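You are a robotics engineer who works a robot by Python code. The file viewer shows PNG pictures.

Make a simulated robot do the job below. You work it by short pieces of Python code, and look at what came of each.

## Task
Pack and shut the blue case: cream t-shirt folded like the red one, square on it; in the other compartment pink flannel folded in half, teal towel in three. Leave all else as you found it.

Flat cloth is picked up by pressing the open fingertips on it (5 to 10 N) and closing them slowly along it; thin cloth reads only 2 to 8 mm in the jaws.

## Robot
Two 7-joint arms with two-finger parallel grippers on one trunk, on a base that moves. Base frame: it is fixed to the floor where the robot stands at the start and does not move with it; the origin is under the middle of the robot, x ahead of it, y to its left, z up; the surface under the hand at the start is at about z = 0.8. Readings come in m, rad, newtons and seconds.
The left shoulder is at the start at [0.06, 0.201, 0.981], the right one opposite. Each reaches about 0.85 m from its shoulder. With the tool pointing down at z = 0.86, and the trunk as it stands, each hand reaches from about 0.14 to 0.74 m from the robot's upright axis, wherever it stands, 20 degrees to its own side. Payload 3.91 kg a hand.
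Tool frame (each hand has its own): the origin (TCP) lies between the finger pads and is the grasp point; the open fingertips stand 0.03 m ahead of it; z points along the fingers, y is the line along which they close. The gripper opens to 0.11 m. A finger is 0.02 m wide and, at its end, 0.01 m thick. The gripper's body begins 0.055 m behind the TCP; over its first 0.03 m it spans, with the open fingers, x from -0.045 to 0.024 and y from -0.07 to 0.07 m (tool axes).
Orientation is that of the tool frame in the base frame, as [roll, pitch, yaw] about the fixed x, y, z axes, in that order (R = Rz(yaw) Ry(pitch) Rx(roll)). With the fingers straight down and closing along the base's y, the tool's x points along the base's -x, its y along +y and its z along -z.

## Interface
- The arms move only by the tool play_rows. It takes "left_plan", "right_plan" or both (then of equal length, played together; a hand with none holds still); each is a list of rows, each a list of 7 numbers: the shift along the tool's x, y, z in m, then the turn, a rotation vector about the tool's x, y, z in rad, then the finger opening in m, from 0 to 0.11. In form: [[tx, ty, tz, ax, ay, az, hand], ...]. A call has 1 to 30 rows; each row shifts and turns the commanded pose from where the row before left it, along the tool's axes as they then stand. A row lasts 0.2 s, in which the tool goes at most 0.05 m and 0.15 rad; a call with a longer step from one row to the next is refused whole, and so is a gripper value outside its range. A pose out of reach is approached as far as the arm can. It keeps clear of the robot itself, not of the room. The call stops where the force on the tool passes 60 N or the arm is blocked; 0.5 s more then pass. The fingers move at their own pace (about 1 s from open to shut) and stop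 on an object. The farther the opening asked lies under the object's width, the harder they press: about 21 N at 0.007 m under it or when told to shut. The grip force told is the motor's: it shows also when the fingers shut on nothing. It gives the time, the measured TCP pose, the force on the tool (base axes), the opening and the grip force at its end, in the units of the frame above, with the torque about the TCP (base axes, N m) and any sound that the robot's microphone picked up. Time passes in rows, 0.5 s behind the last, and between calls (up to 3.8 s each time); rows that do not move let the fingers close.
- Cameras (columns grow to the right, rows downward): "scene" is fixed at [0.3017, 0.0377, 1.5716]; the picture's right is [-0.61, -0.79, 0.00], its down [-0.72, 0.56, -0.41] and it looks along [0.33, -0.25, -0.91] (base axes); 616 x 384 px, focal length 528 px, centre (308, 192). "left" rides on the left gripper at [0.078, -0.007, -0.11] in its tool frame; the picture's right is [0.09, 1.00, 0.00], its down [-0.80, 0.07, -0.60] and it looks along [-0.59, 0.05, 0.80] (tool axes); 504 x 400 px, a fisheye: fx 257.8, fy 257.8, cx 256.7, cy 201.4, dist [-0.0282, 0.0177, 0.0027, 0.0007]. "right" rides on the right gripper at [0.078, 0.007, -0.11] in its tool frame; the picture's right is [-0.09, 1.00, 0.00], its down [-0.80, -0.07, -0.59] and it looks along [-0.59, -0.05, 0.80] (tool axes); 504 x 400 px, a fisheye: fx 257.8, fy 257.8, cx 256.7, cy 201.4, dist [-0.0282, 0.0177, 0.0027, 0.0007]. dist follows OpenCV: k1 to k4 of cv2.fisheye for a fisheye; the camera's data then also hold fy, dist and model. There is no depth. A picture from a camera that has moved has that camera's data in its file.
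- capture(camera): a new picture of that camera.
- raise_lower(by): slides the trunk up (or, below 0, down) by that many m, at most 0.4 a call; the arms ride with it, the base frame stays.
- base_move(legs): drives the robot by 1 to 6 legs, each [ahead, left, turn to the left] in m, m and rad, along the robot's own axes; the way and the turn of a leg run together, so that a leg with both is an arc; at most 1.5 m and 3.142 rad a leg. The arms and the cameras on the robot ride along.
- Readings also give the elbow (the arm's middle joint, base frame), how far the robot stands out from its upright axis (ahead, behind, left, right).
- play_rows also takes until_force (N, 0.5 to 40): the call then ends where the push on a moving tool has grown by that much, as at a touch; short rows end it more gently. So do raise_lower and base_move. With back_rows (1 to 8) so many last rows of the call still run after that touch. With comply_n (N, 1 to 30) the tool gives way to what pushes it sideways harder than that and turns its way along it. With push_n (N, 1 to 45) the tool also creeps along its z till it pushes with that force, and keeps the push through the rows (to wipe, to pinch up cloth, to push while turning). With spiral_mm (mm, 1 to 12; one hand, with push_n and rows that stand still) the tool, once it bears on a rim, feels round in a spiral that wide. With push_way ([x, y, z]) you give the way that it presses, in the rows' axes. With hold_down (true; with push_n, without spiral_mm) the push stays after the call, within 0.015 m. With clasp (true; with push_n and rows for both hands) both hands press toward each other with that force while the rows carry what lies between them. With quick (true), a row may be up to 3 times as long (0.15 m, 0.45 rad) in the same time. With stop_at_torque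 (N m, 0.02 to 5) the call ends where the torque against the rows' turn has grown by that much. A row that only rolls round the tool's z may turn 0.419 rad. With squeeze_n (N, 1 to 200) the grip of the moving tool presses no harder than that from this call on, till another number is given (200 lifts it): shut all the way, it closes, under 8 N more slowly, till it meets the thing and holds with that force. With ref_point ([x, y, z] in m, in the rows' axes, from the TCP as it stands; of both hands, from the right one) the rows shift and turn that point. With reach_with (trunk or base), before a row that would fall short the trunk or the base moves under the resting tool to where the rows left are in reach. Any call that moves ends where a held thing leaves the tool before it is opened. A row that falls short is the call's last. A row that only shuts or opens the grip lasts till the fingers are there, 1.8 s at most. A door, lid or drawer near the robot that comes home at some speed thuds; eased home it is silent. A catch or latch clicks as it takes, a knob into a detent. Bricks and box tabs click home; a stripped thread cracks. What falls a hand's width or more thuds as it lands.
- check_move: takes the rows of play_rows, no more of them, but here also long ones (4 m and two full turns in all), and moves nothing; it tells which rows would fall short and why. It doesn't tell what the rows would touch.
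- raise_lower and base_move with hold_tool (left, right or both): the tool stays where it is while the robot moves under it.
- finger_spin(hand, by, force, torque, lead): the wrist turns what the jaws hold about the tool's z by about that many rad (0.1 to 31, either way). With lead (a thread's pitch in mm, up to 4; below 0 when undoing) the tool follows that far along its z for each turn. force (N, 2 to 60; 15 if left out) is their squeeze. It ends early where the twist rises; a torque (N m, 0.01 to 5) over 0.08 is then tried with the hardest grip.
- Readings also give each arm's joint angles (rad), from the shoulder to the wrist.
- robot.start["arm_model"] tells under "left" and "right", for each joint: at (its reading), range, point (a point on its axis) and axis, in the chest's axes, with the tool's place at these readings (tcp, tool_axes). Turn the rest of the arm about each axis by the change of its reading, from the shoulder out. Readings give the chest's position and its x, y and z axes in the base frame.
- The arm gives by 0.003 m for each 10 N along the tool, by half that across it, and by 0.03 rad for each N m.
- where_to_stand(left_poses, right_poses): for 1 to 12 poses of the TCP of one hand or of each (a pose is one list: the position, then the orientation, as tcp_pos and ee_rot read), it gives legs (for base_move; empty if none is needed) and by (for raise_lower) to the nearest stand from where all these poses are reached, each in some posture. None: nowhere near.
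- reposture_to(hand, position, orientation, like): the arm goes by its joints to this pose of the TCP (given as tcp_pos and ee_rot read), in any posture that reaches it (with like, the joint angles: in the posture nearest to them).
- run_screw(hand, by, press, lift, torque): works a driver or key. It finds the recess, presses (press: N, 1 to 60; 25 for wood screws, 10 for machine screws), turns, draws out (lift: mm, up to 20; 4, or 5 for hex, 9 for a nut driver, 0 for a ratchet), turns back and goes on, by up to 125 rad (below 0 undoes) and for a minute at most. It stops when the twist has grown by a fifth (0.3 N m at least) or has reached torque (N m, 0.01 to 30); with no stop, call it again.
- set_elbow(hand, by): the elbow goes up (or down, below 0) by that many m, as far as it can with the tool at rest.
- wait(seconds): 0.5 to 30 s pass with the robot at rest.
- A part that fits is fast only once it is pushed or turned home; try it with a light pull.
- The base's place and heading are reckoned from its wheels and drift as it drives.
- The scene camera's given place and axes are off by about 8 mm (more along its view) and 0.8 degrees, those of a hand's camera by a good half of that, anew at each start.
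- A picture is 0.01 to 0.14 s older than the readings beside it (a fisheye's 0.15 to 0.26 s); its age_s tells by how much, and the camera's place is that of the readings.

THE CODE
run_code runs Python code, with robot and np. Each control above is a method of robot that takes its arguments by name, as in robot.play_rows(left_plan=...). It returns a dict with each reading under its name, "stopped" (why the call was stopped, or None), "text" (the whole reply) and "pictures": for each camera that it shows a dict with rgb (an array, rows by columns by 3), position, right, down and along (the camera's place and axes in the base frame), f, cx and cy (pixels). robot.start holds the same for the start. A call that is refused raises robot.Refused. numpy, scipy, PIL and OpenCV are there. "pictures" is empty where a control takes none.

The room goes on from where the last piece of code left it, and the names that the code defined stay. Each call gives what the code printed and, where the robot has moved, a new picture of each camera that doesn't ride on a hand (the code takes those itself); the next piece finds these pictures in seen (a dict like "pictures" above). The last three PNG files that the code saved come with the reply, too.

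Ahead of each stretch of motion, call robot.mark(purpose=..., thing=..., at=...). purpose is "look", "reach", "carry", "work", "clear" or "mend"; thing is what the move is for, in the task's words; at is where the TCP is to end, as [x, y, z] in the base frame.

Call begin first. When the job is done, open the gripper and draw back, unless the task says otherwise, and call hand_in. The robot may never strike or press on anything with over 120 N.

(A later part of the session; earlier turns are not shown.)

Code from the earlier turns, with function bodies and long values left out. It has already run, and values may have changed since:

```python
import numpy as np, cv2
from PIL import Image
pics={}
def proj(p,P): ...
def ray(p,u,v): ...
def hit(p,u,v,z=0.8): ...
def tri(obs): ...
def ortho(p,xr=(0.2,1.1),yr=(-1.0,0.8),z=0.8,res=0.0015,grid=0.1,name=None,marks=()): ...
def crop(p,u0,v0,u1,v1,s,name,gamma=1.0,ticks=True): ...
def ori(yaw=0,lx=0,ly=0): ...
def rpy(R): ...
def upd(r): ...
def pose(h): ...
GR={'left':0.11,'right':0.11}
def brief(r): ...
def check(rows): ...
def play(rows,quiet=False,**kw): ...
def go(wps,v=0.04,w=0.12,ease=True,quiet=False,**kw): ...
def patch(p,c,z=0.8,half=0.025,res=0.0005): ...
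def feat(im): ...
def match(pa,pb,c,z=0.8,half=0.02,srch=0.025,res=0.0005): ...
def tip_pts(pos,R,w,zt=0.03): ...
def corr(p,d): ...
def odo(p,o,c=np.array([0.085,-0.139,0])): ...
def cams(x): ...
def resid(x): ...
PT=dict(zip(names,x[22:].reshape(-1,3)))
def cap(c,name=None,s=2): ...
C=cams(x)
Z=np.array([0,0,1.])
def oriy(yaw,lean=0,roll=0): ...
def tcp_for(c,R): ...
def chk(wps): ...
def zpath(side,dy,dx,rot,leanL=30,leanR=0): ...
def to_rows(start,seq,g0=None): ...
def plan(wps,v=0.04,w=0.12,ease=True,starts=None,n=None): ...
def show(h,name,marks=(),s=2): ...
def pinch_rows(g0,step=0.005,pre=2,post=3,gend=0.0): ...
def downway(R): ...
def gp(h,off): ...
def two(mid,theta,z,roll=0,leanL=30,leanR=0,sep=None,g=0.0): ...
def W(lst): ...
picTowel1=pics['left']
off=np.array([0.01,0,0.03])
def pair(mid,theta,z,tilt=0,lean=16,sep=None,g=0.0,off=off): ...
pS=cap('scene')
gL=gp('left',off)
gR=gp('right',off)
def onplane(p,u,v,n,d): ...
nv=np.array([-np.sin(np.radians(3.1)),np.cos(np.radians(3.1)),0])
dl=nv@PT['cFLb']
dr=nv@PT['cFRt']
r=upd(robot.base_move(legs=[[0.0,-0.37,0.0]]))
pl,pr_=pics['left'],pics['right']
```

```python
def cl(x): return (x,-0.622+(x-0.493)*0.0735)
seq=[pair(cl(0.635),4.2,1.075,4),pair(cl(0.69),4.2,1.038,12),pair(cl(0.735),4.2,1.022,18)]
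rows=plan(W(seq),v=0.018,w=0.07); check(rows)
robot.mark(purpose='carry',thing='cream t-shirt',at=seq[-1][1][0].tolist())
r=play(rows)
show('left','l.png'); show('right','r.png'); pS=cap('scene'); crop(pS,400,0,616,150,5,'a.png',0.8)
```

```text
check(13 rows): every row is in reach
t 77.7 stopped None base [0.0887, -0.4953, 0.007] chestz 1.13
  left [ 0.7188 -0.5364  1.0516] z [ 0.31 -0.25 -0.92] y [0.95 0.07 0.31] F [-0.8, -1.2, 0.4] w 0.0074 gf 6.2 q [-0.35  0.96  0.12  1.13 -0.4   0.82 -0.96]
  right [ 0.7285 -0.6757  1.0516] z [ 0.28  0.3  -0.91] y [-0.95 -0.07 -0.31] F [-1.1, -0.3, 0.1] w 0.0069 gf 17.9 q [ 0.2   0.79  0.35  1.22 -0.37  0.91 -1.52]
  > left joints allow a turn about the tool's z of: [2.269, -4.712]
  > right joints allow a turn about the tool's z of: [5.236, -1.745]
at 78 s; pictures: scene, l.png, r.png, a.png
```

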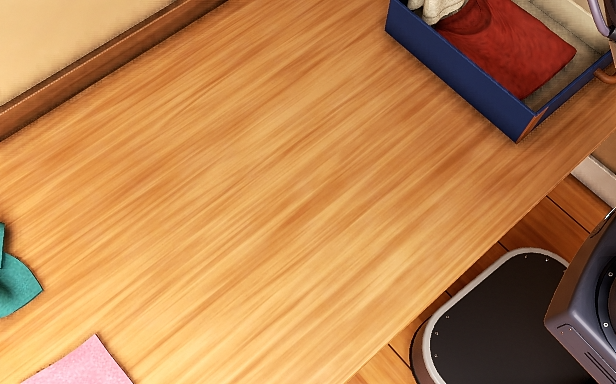

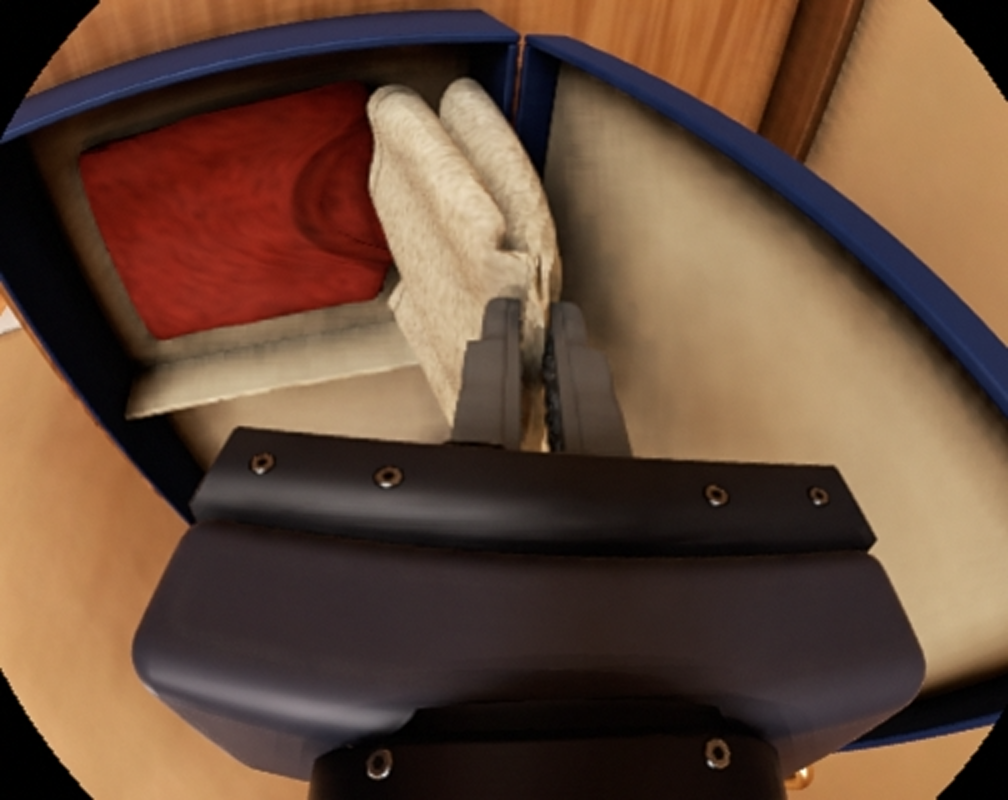

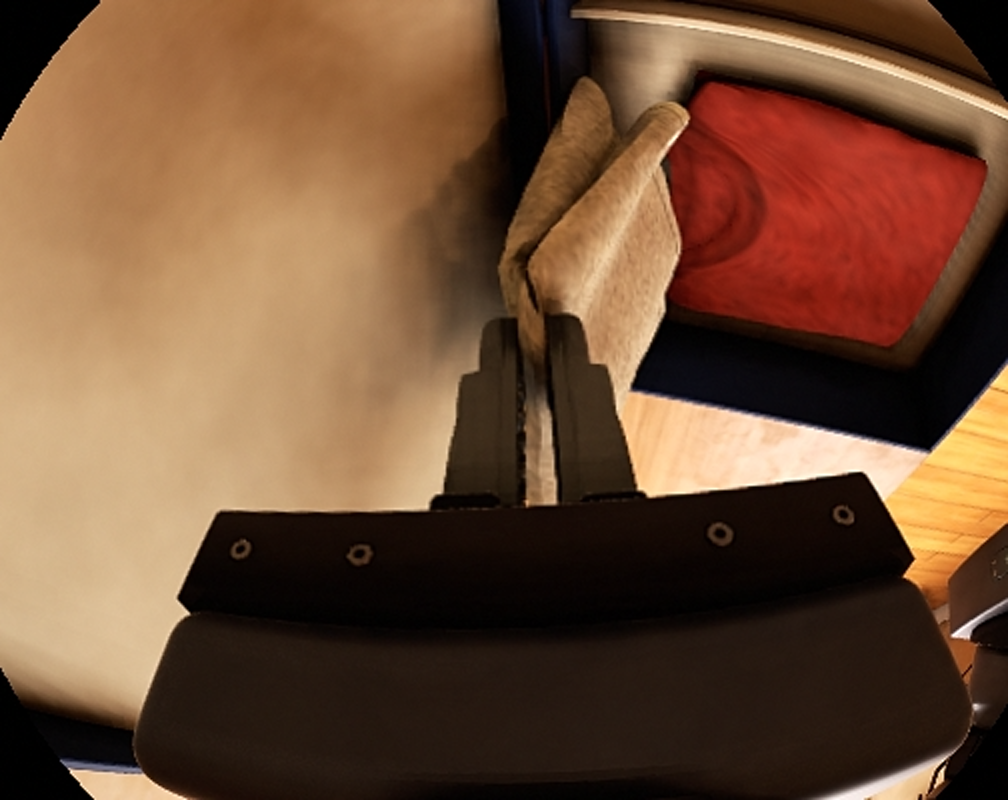

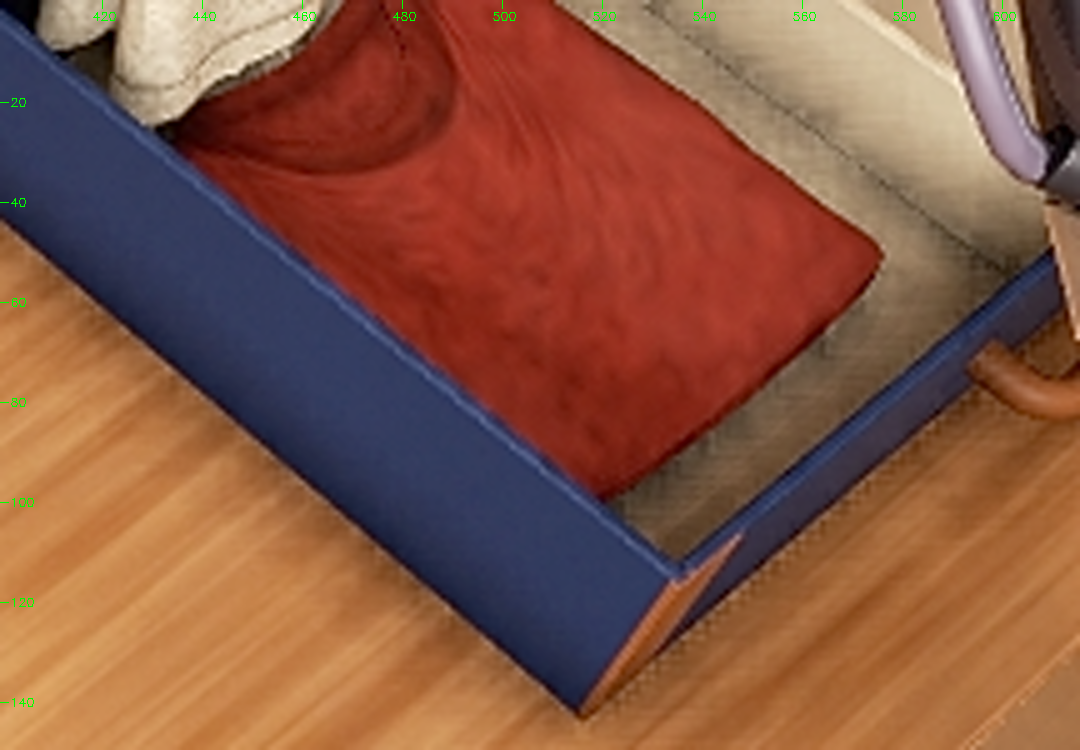

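```python
seq=[pair(cl(0.727),4.2,1.001,16),pair(cl(0.69),4.2,0.992,10),pair(cl(0.65),4.2,0.975,7),pair(cl(0.625),4.2,0.958,7)]
rows=plan(W(seq),v=0.014,w=0.07); check(rows)
robot.mark(purpose='carry',thing='cream t-shirt',at=seq[-1][1][0].tolist())
r=play(rows)
show('left','l.png'); show('right','r.png'); pS=cap('scene'); crop(pS,400,0,616,150,5,'a.png',0.8)
```

```text
check(11 rows): every row is in reach
t 80.7 stopped None base [0.0887, -0.4953, 0.007] chestz 1.13
  left [ 0.6164 -0.5441  0.9903] z [ 0.13 -0.27 -0.95] y [0.99 0.07 0.12] F [0.4, -1.1, 0.3] w 0.0073 gf 6.0 q [-0.35  0.91  0.14  1.47 -0.36  0.71 -0.86]
  right [ 0.6277 -0.6811  0.99  ] z [ 0.09  0.28 -0.96] y [-0.99 -0.07 -0.12] F [0.7, -0.2, 1.1] w 0.0069 gf 18.1 q [ 0.26  0.7   0.32  1.56 -0.36  0.83 -1.46]
  > left joints allow a turn about the tool's z of: [2.618, -4.712]
  > right joints allow a turn about the tool's z of: [5.411, -1.92]
at 81 s; pictures: scene, l.png, r.png, a.png
```

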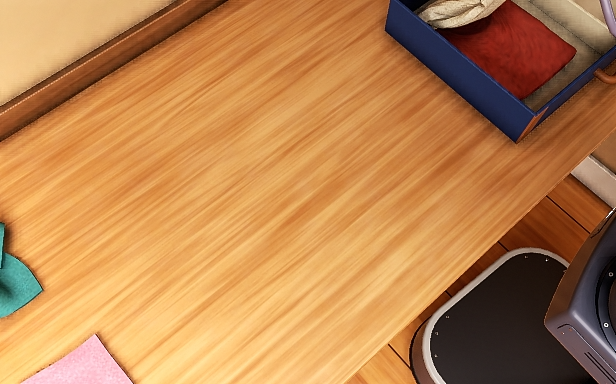

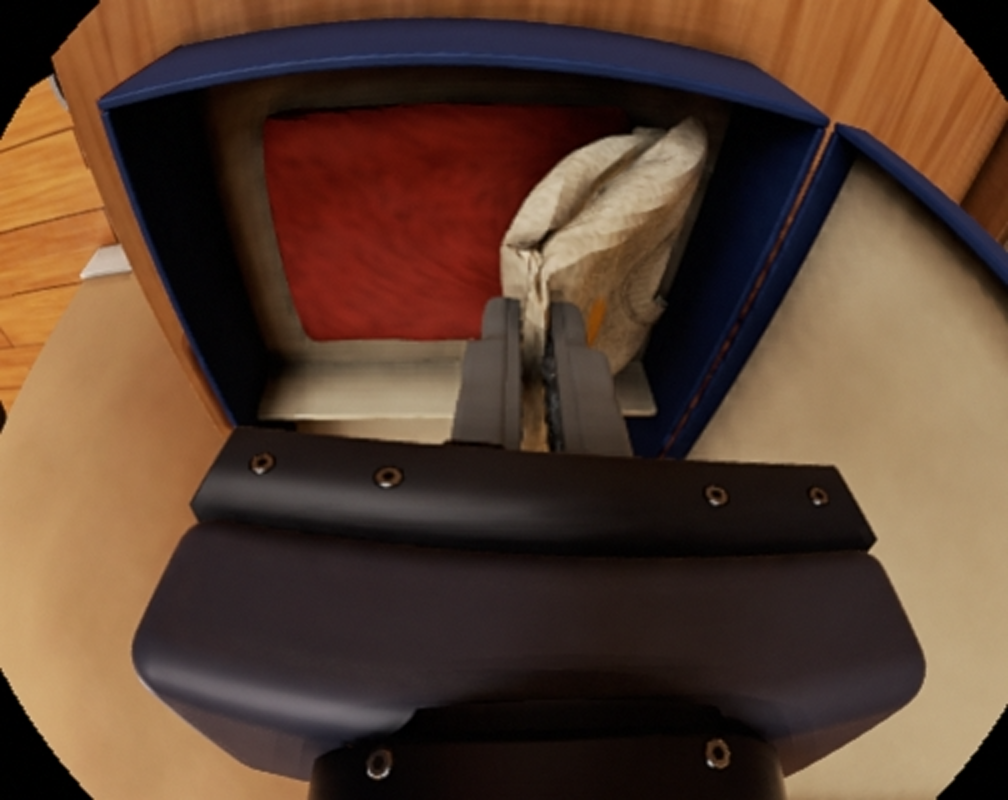

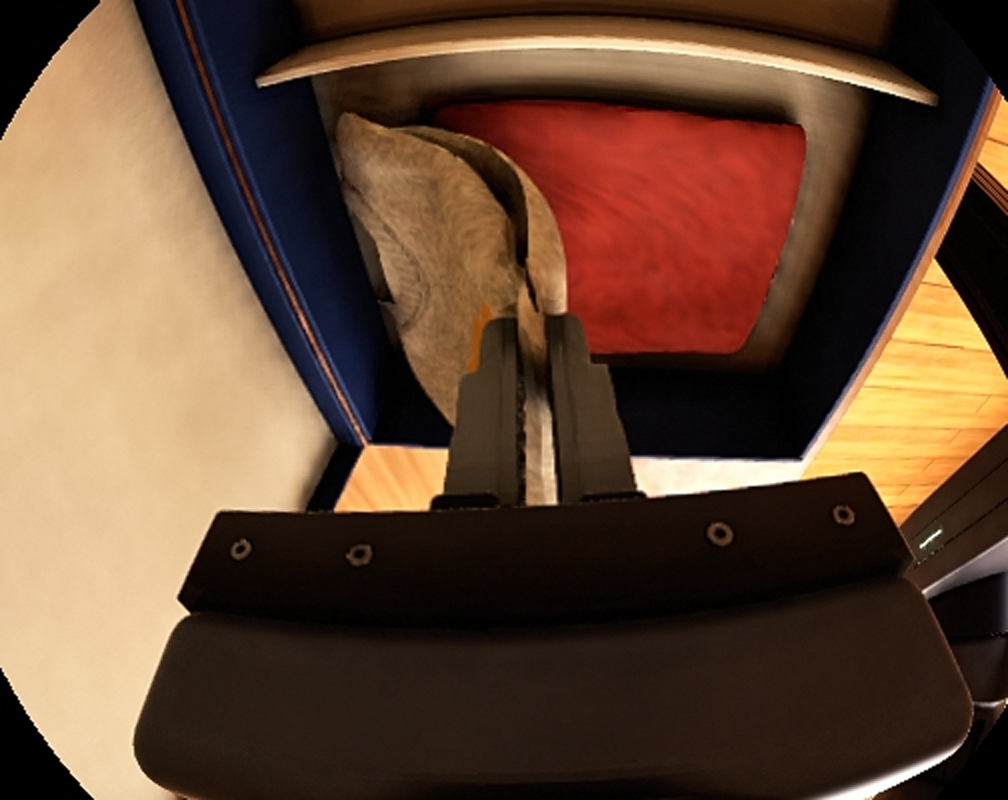

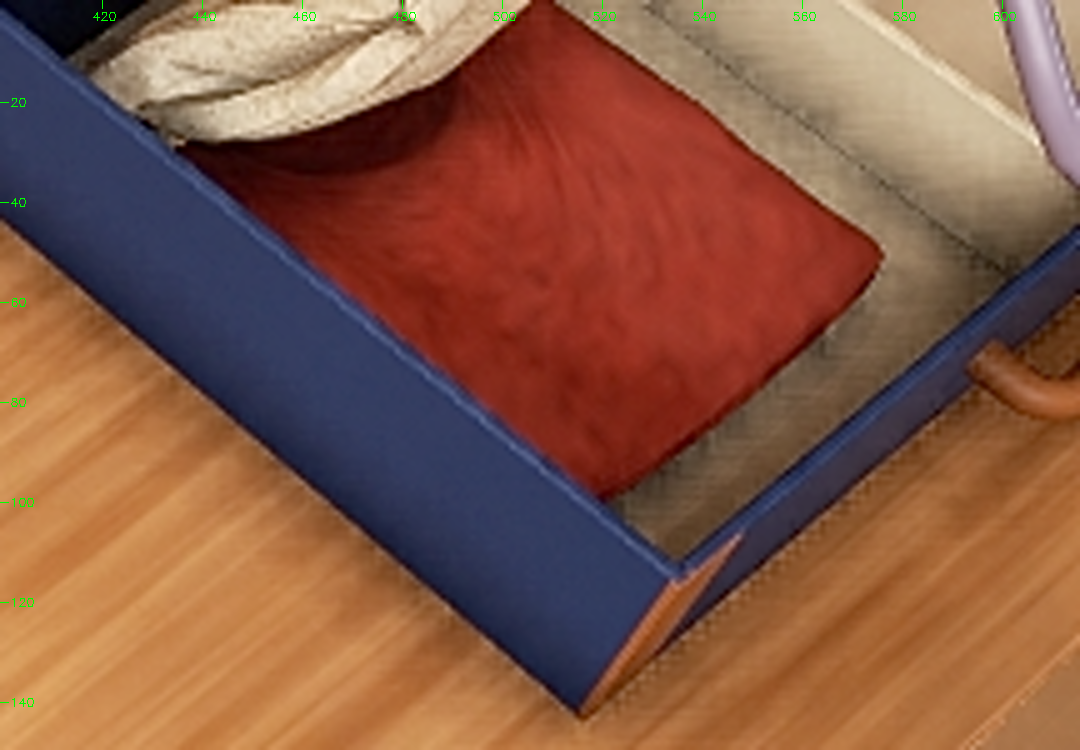

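```python
seq=[pair(cl(0.58),4.2,0.922,9),pair(cl(0.54),4.2,0.88,13),pair(cl(0.509),4.2,0.842,15)]
rows=plan(W(seq),v=0.016,w=0.07); check(rows)
robot.mark(purpose='carry',thing='cream t-shirt',at=seq[-1][1][0].tolist())
r=play(rows)
show('left','l.png'); show('right','r.png'); pS=cap('scene'); crop(pS,400,0,616,150,5,'a.png',0.8)
```

```text
check(13 rows): every row is in reach
t 83.9 stopped None base [0.0887, -0.4953, 0.007] chestz 1.1299
  left [ 0.4952 -0.5523  0.8721] z [ 0.27 -0.26 -0.93] y [0.96 0.07 0.26] F [-0.3, -0.5, -1.2] w 0.0074 gf 6.5 q [-0.77  1.06 -0.29  1.96 -0.44 -0.04 -0.49]
  right [ 0.5061 -0.6919  0.8722] z [ 0.23  0.29 -0.93] y [-0.96 -0.07 -0.26] F [1.1, 0.2, -0.7] w 0.007 gf 18.4 q [ 0.31  0.72  0.09  2.12 -0.55  0.08 -1.42]
  > left joints allow a turn about the tool's z of: [3.84, -6.283]
  > right joints allow a turn about the tool's z of: [6.283, -2.269]
at 84 s; pictures: scene, l.png, r.png, a.png
```

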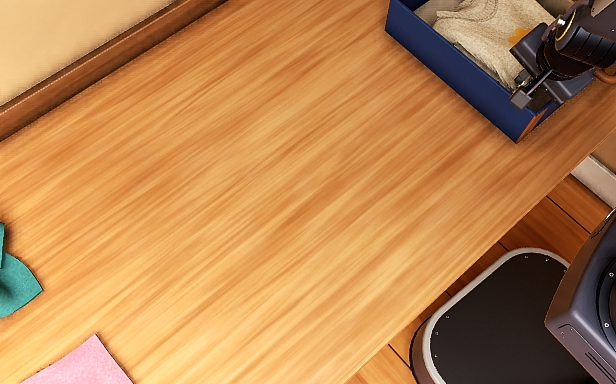

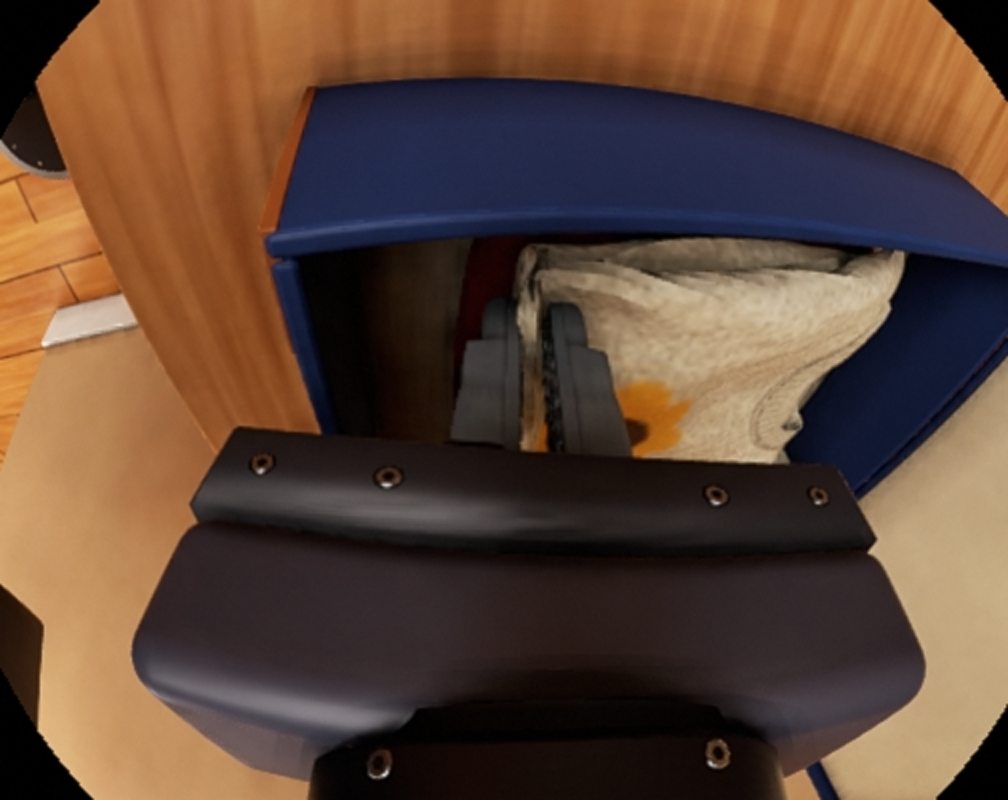

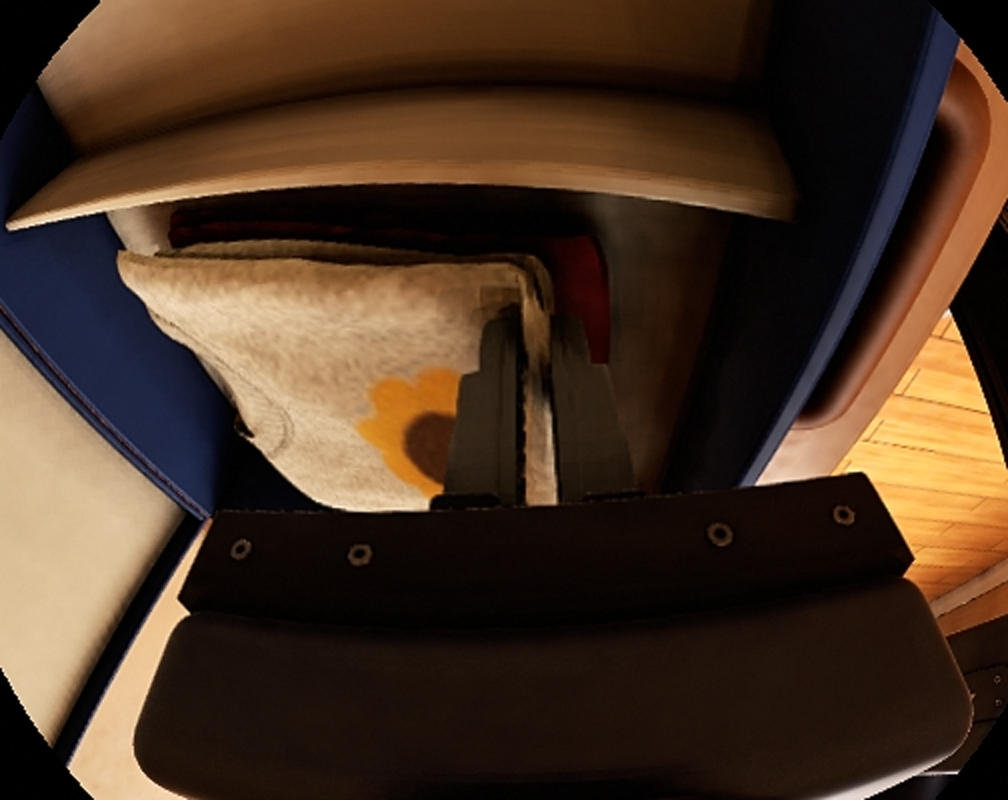

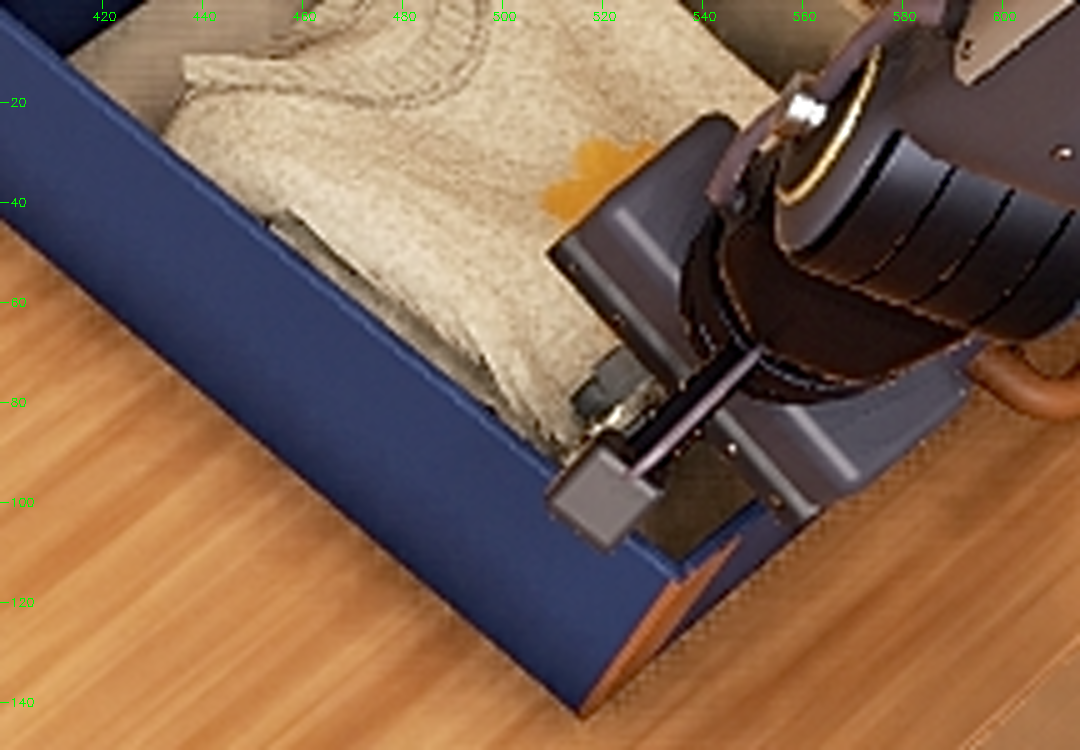

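```python
seq=[pair(cl(0.503),4.2,0.865,15,g=0.026),pair(cl(0.492),4.2,0.91,15,g=0.026),pair(cl(0.50),4.2,1.00,10,sep=0.19,g=0.05)]
GR['left']=GR['right']=0.026
rows=plan(W(seq),v=0.022,w=0.07)
rows={h:[[0,0,0,0,0,0,0.02],[0,0,0,0,0,0,0.026]]+v for h,v in rows.items()}
check(rows)
robot.mark(purpose='clear',thing='cream t-shirt',at=seq[-1][1][0].tolist())
r=play(rows)
show('left','l.png'); show('right','r.png'); pS=cap('scene'); crop(pS,400,0,616,150,5,'a.png',0.8)
```

```text
check(11 rows): every row is in reach
t 87.6 stopped None base [0.0887, -0.4953, 0.007] chestz 1.1298
  left [ 0.4869 -0.5263  1.03  ] z [ 0.19 -0.26 -0.95] y [0.98 0.08 0.17] F [0.4, -0.2, 0.3] w 0.0507 gf 0.1 q [-0.58  0.57  0.01  1.96 -0.35  0.52 -0.67]
  right [ 0.5027 -0.7133  1.0311] z [ 0.14  0.29 -0.95] y [-0.98 -0.08 -0.17] F [0.3, 0.1, 0.0] w 0.0498 gf 0.0 q [ 0.51  0.3   0.45  2.03 -0.27  0.7  -1.58]
  > left joints allow a turn about the tool's z of: [2.967, -4.887]
  > right joints allow a turn about the tool's z of: [5.76, -2.094]
at 88 s; pictures: scene, l.png, r.png, a.png
```

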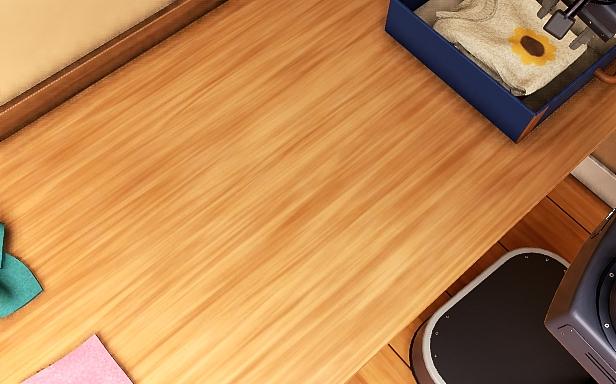

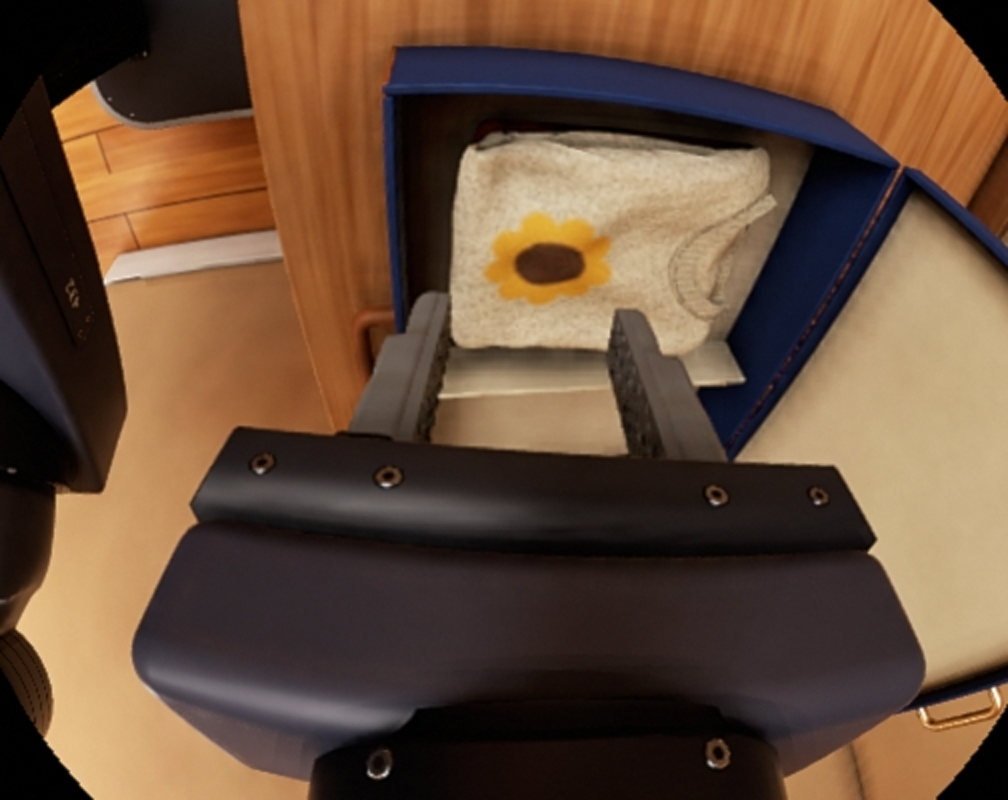

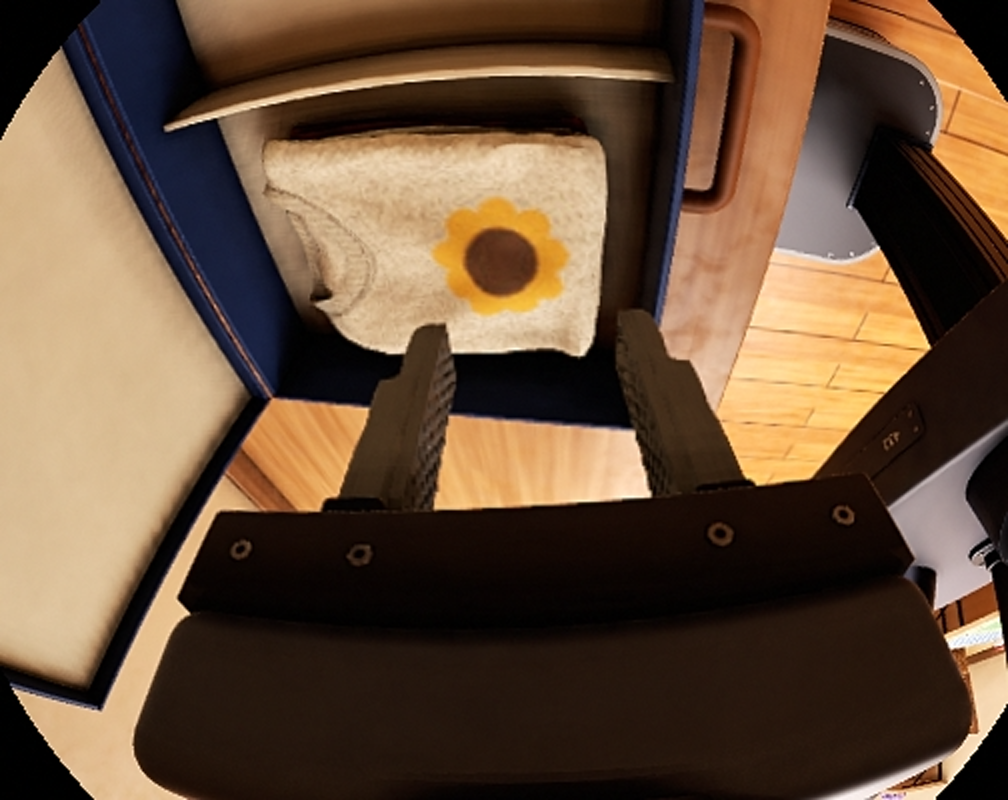

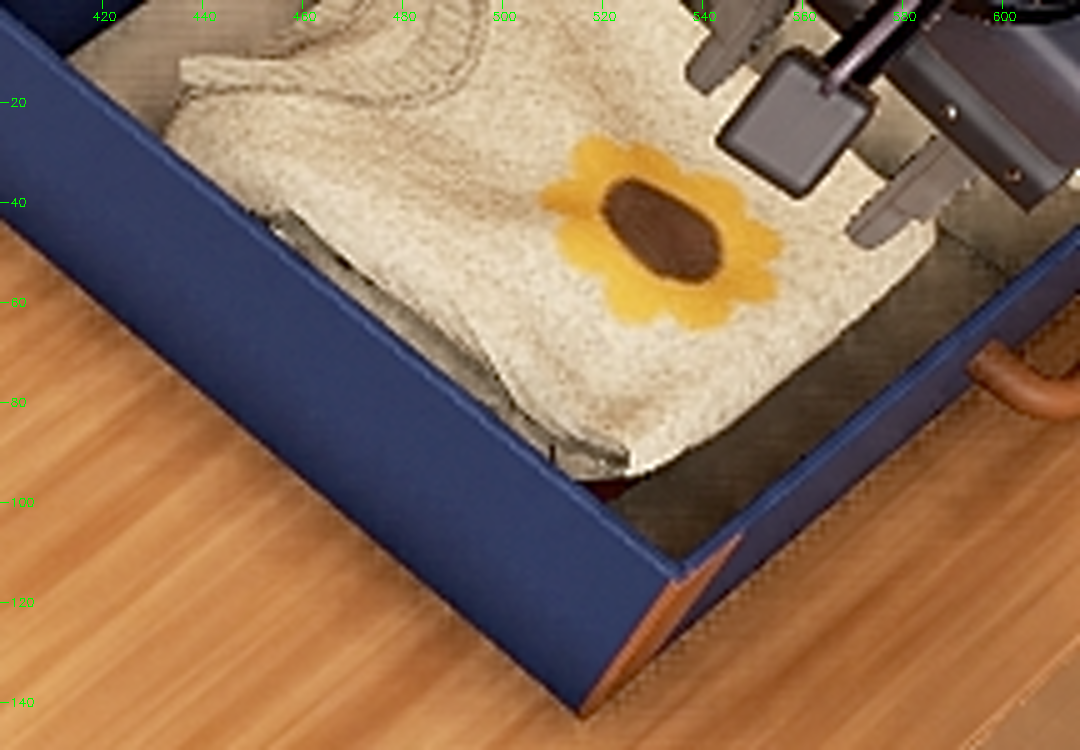

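```python
pl,pr_=pics['left'],pics['right']; picDoneL,picDoneR=pl,pr_
for k,(a,b) in dict(colL=((386,100),(156,149)),colR=((359,158),(132,95)),nearL=((235,73),(292,177)),nearR=((229,172),(300,70)),shR=((341,177),(133,71)),flower=((275,131),(250,131))).items():
    print(k,tri([(pl,*a),(pr_,*b)]))
redol=[(0.704,-0.556),(0.710,-0.653),(0.681,-0.52),(0.69,-0.696),(0.492,-0.54),(0.502,-0.705)]
a=ortho(pl,xr=(0.43,0.78),yr=(-0.76,-0.47),z=0.838,res=0.0005,grid=0.05,marks=redol)
b=ortho(pr_,xr=(0.43,0.78),yr=(-0.76,-0.47),z=0.838,res=0.0005,grid=0.05,marks=redol)
Image.fromarray(np.hstack([a,b])).save('a.png')
ortho(picTowel1,xr=(0.28,0.98),yr=(0.1,0.6),z=0.805,res=0.0007,grid=0.05,name='b.png')
crop(picTowel1,110,45,220,135,10,'c.png',0.6)
print('handle',[onplane(pl,*uv,[0.987,0,-0.165],0.987*0.775-0.165*0.885).round(3) for uv in [(460,355),(467,363),(498,353),(502,342)]])
```

```text
colL (array([ 0.70737714, -0.55515074,  0.83277989]), array([0.0012, 0.0012]))
colR (array([ 0.70680746, -0.66754657,  0.84296489]), array([0.0003, 0.0003]))
nearL (array([ 0.48470948, -0.54049622,  0.85130071]), array([0.0005, 0.0005]))
nearR (array([ 0.49181272, -0.70502533,  0.84400652]), array([0.0019, 0.0019]))
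shR (array([ 0.68610396, -0.70785706,  0.85078175]), array([0.0014, 0.0014]))
flower (array([ 0.54510155, -0.61867815,  0.85215523]), array([0.0008, 0.0008]))
handle [array([ 0.828, -0.736,  1.202]), array([ 0.831, -0.728,  1.22 ]), array([ 0.83 , -0.664,  1.217]), array([ 0.828, -0.65 ,  1.201])]
at 88 s; pictures: a.png, b.png, c.png
```

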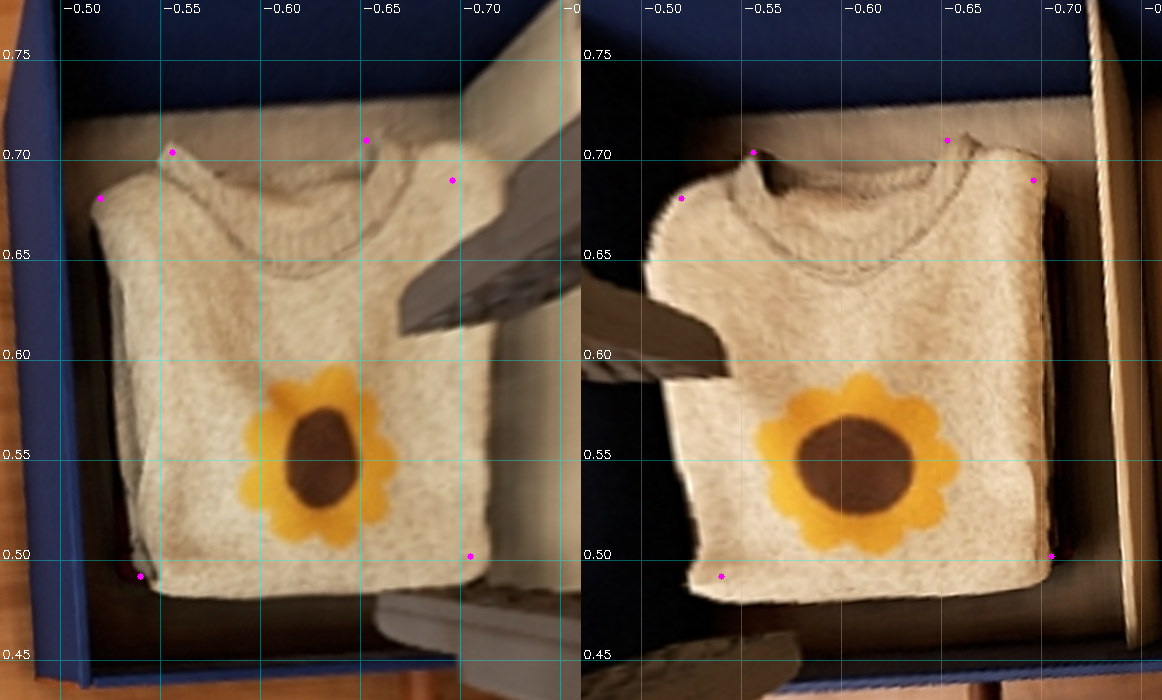

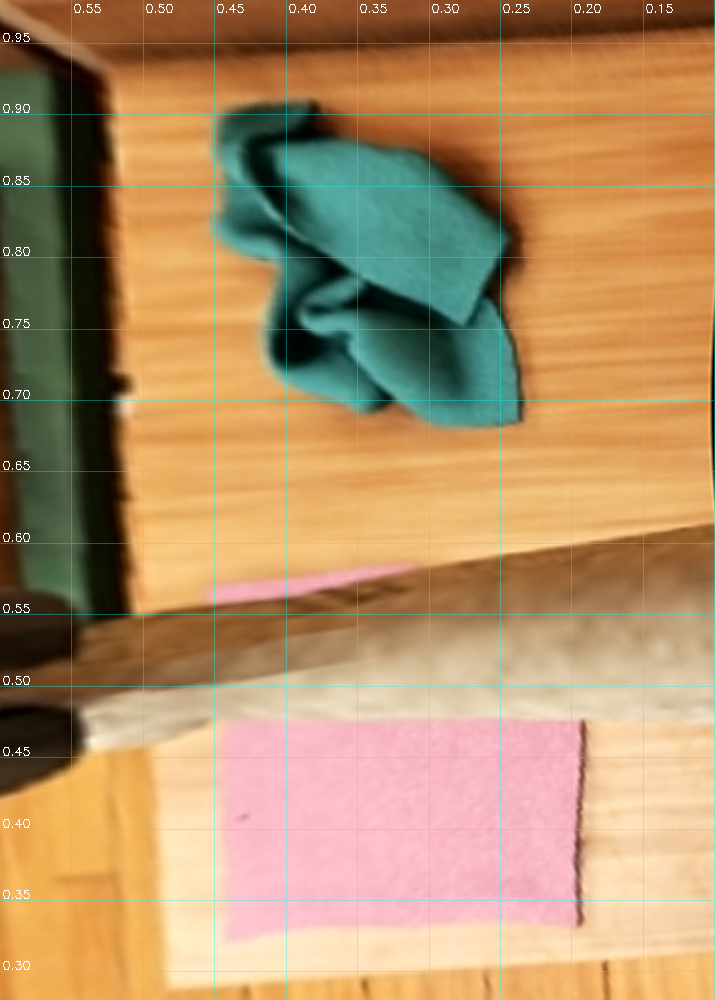

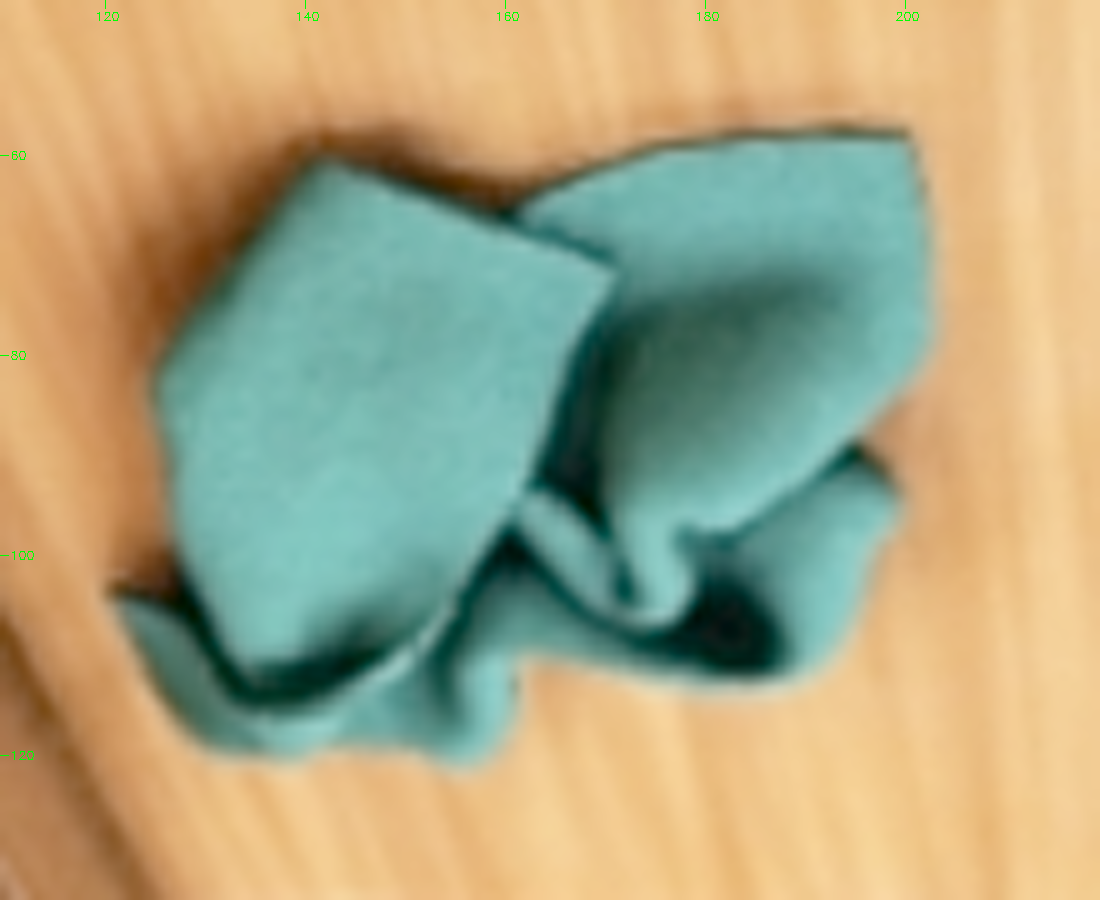

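```python
for uv in [(54,140),(90,135),(139,130),(54,134),(139,116)]: print('wall foot',hit(picDoneL,*uv,0.0).round(3))
robot.mark(purpose='reach',thing='pink flannel',at=[0.49,0.03,1.03])
r=upd(robot.base_move(legs=[[0.0,0.555,0.0]])); brief(r)
show('left','l.png'); show('right','r.png');
```

```text
wall foot [-0.446 -1.261  0.   ]
wall foot [-0.188 -1.252  0.   ]
wall foot [ 0.111 -1.242  0.   ]
wall foot [-0.428 -1.218  0.   ]
wall foot [ 0.124 -1.152  0.   ]
t 90.8 stopped None base [0.0843, 0.0443, 0.013] chestz 1.1306
  left [0.4847 0.0137 1.0305] z [ 0.19 -0.26 -0.95] y [0.98 0.08 0.17] F [-0.1, 0.6, -0.1] w 0.0507 gf 0.1 q [-0.58  0.57  0.01  1.96 -0.35  0.52 -0.67]
  right [ 0.4995 -0.1731  1.0296] z [ 0.14  0.29 -0.95] y [-0.98 -0.08 -0.17] F [-0.3, -0.6, 0.4] w 0.0498 gf 0.0 q [ 0.51  0.3   0.45  2.03 -0.27  0.7  -1.58]
at 91 s; pictures: scene, l.png, r.png
```

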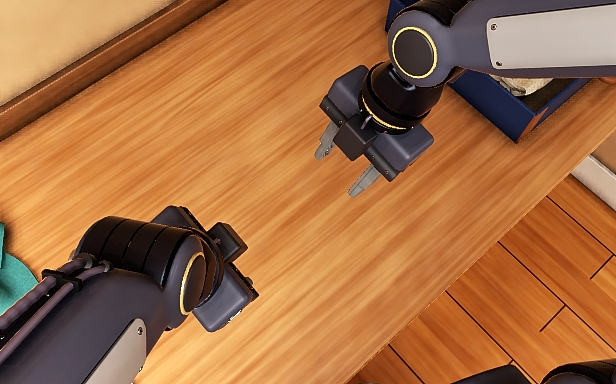

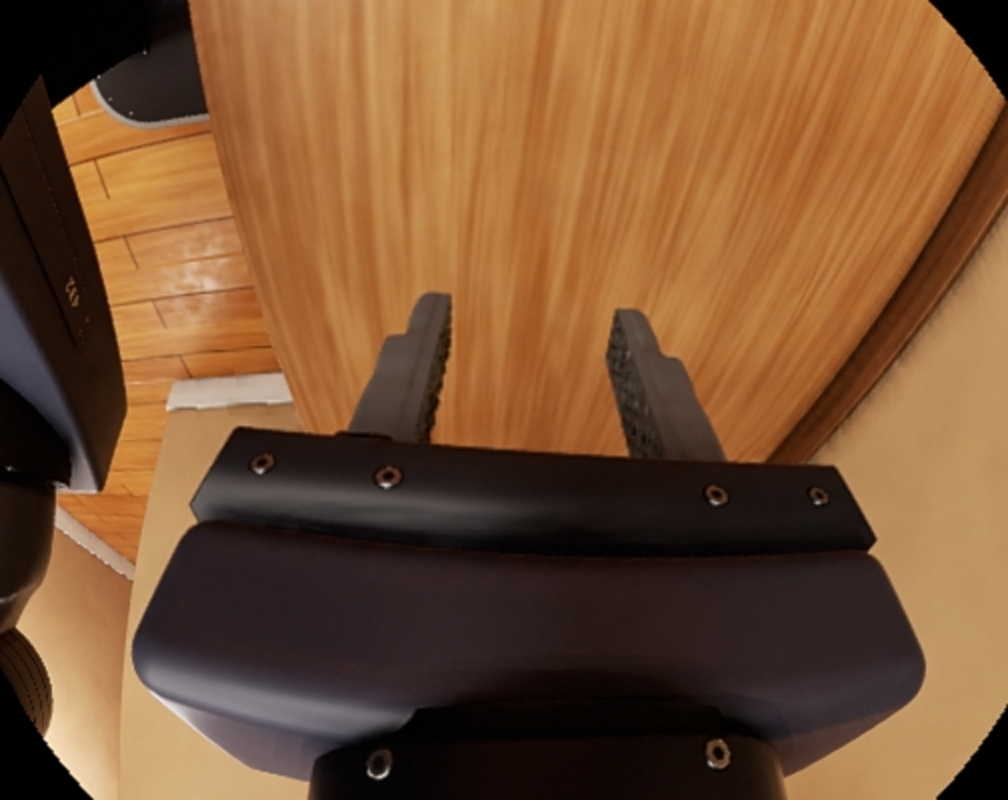

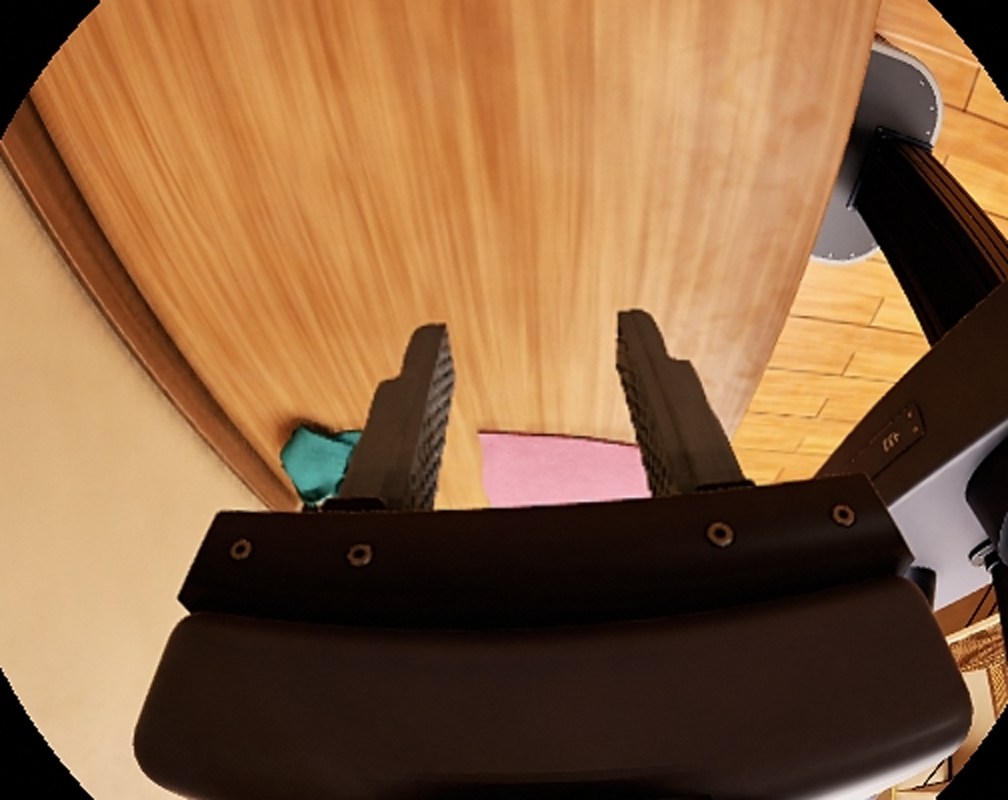

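```python
RL=oriy(3-90,-18); RR=oriy(3+90,10)
cL=np.array([0.446,0.42,0.803]); cR=np.array([0.457,0.205,0.803])
pL=tcp_for(cL,RL); pR=tcp_for(cR,RR)
rows=plan({'left':[([0.46,0.27,1.01],oriy(-87,-5),0.05),(pL+0.09*Z,RL,0.05)],'right':[([0.475,0.06,1.01],oriy(93,13),0.05),(pR+0.09*Z,RR,0.05)]})
check(rows)
chk({'left':[(pL+0.09*Z,RL,0.05),(pL,RL,0.05)],'right':[(pR+0.09*Z,RR,0.05),(pR,RR,0.05)]})
robot.mark(purpose='reach',thing='pink flannel',at=pR.tolist())
r=play(rows)
show('left','l.png',[cL,cR]); show('right','r.png',[cL,cR])
a=ortho(pics['left'],xr=(0.28,0.64),yr=(0.14,0.5),z=0.803,res=0.0006,grid=0.05,marks=[cL,cR])
b=ortho(pics['right'],xr=(0.28,0.64),yr=(0.14,0.5),z=0.803,res=0.0006,grid=0.05,marks=[cL,cR])
Image.fromarray(np.hstack([a,b])).save('a.png')
```

```text
check(13 rows): every row is in reach
every row is in reach
t 94.5 stopped None base [0.0843, 0.0441, 0.013] chestz 1.1305
  left [0.4459 0.4219 0.9227] z [-0.01  0.3  -0.95] y [1.   0.05 0.  ] F [-0.4, 0.0, 0.5] w 0.0507 gf 0.1 q [-0.04  0.55 -0.46  2.1  -0.92  0.5  -1.04]
  right [0.4567 0.2112 0.9236] z [-0.01  0.18 -0.98] y [-1.   -0.05 -0.  ] F [0.3, -0.6, 0.3] w 0.0498 gf 0.0 q [-0.6   1.09  0.24  1.6  -0.57  0.67 -0.4 ]
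  > left joints allow a turn about the tool's z of: [2.094, -5.411]
  > right joints allow a turn about the tool's z of: [4.538, -2.967]
at 95 s; pictures: scene, l.png, r.png, a.png
```

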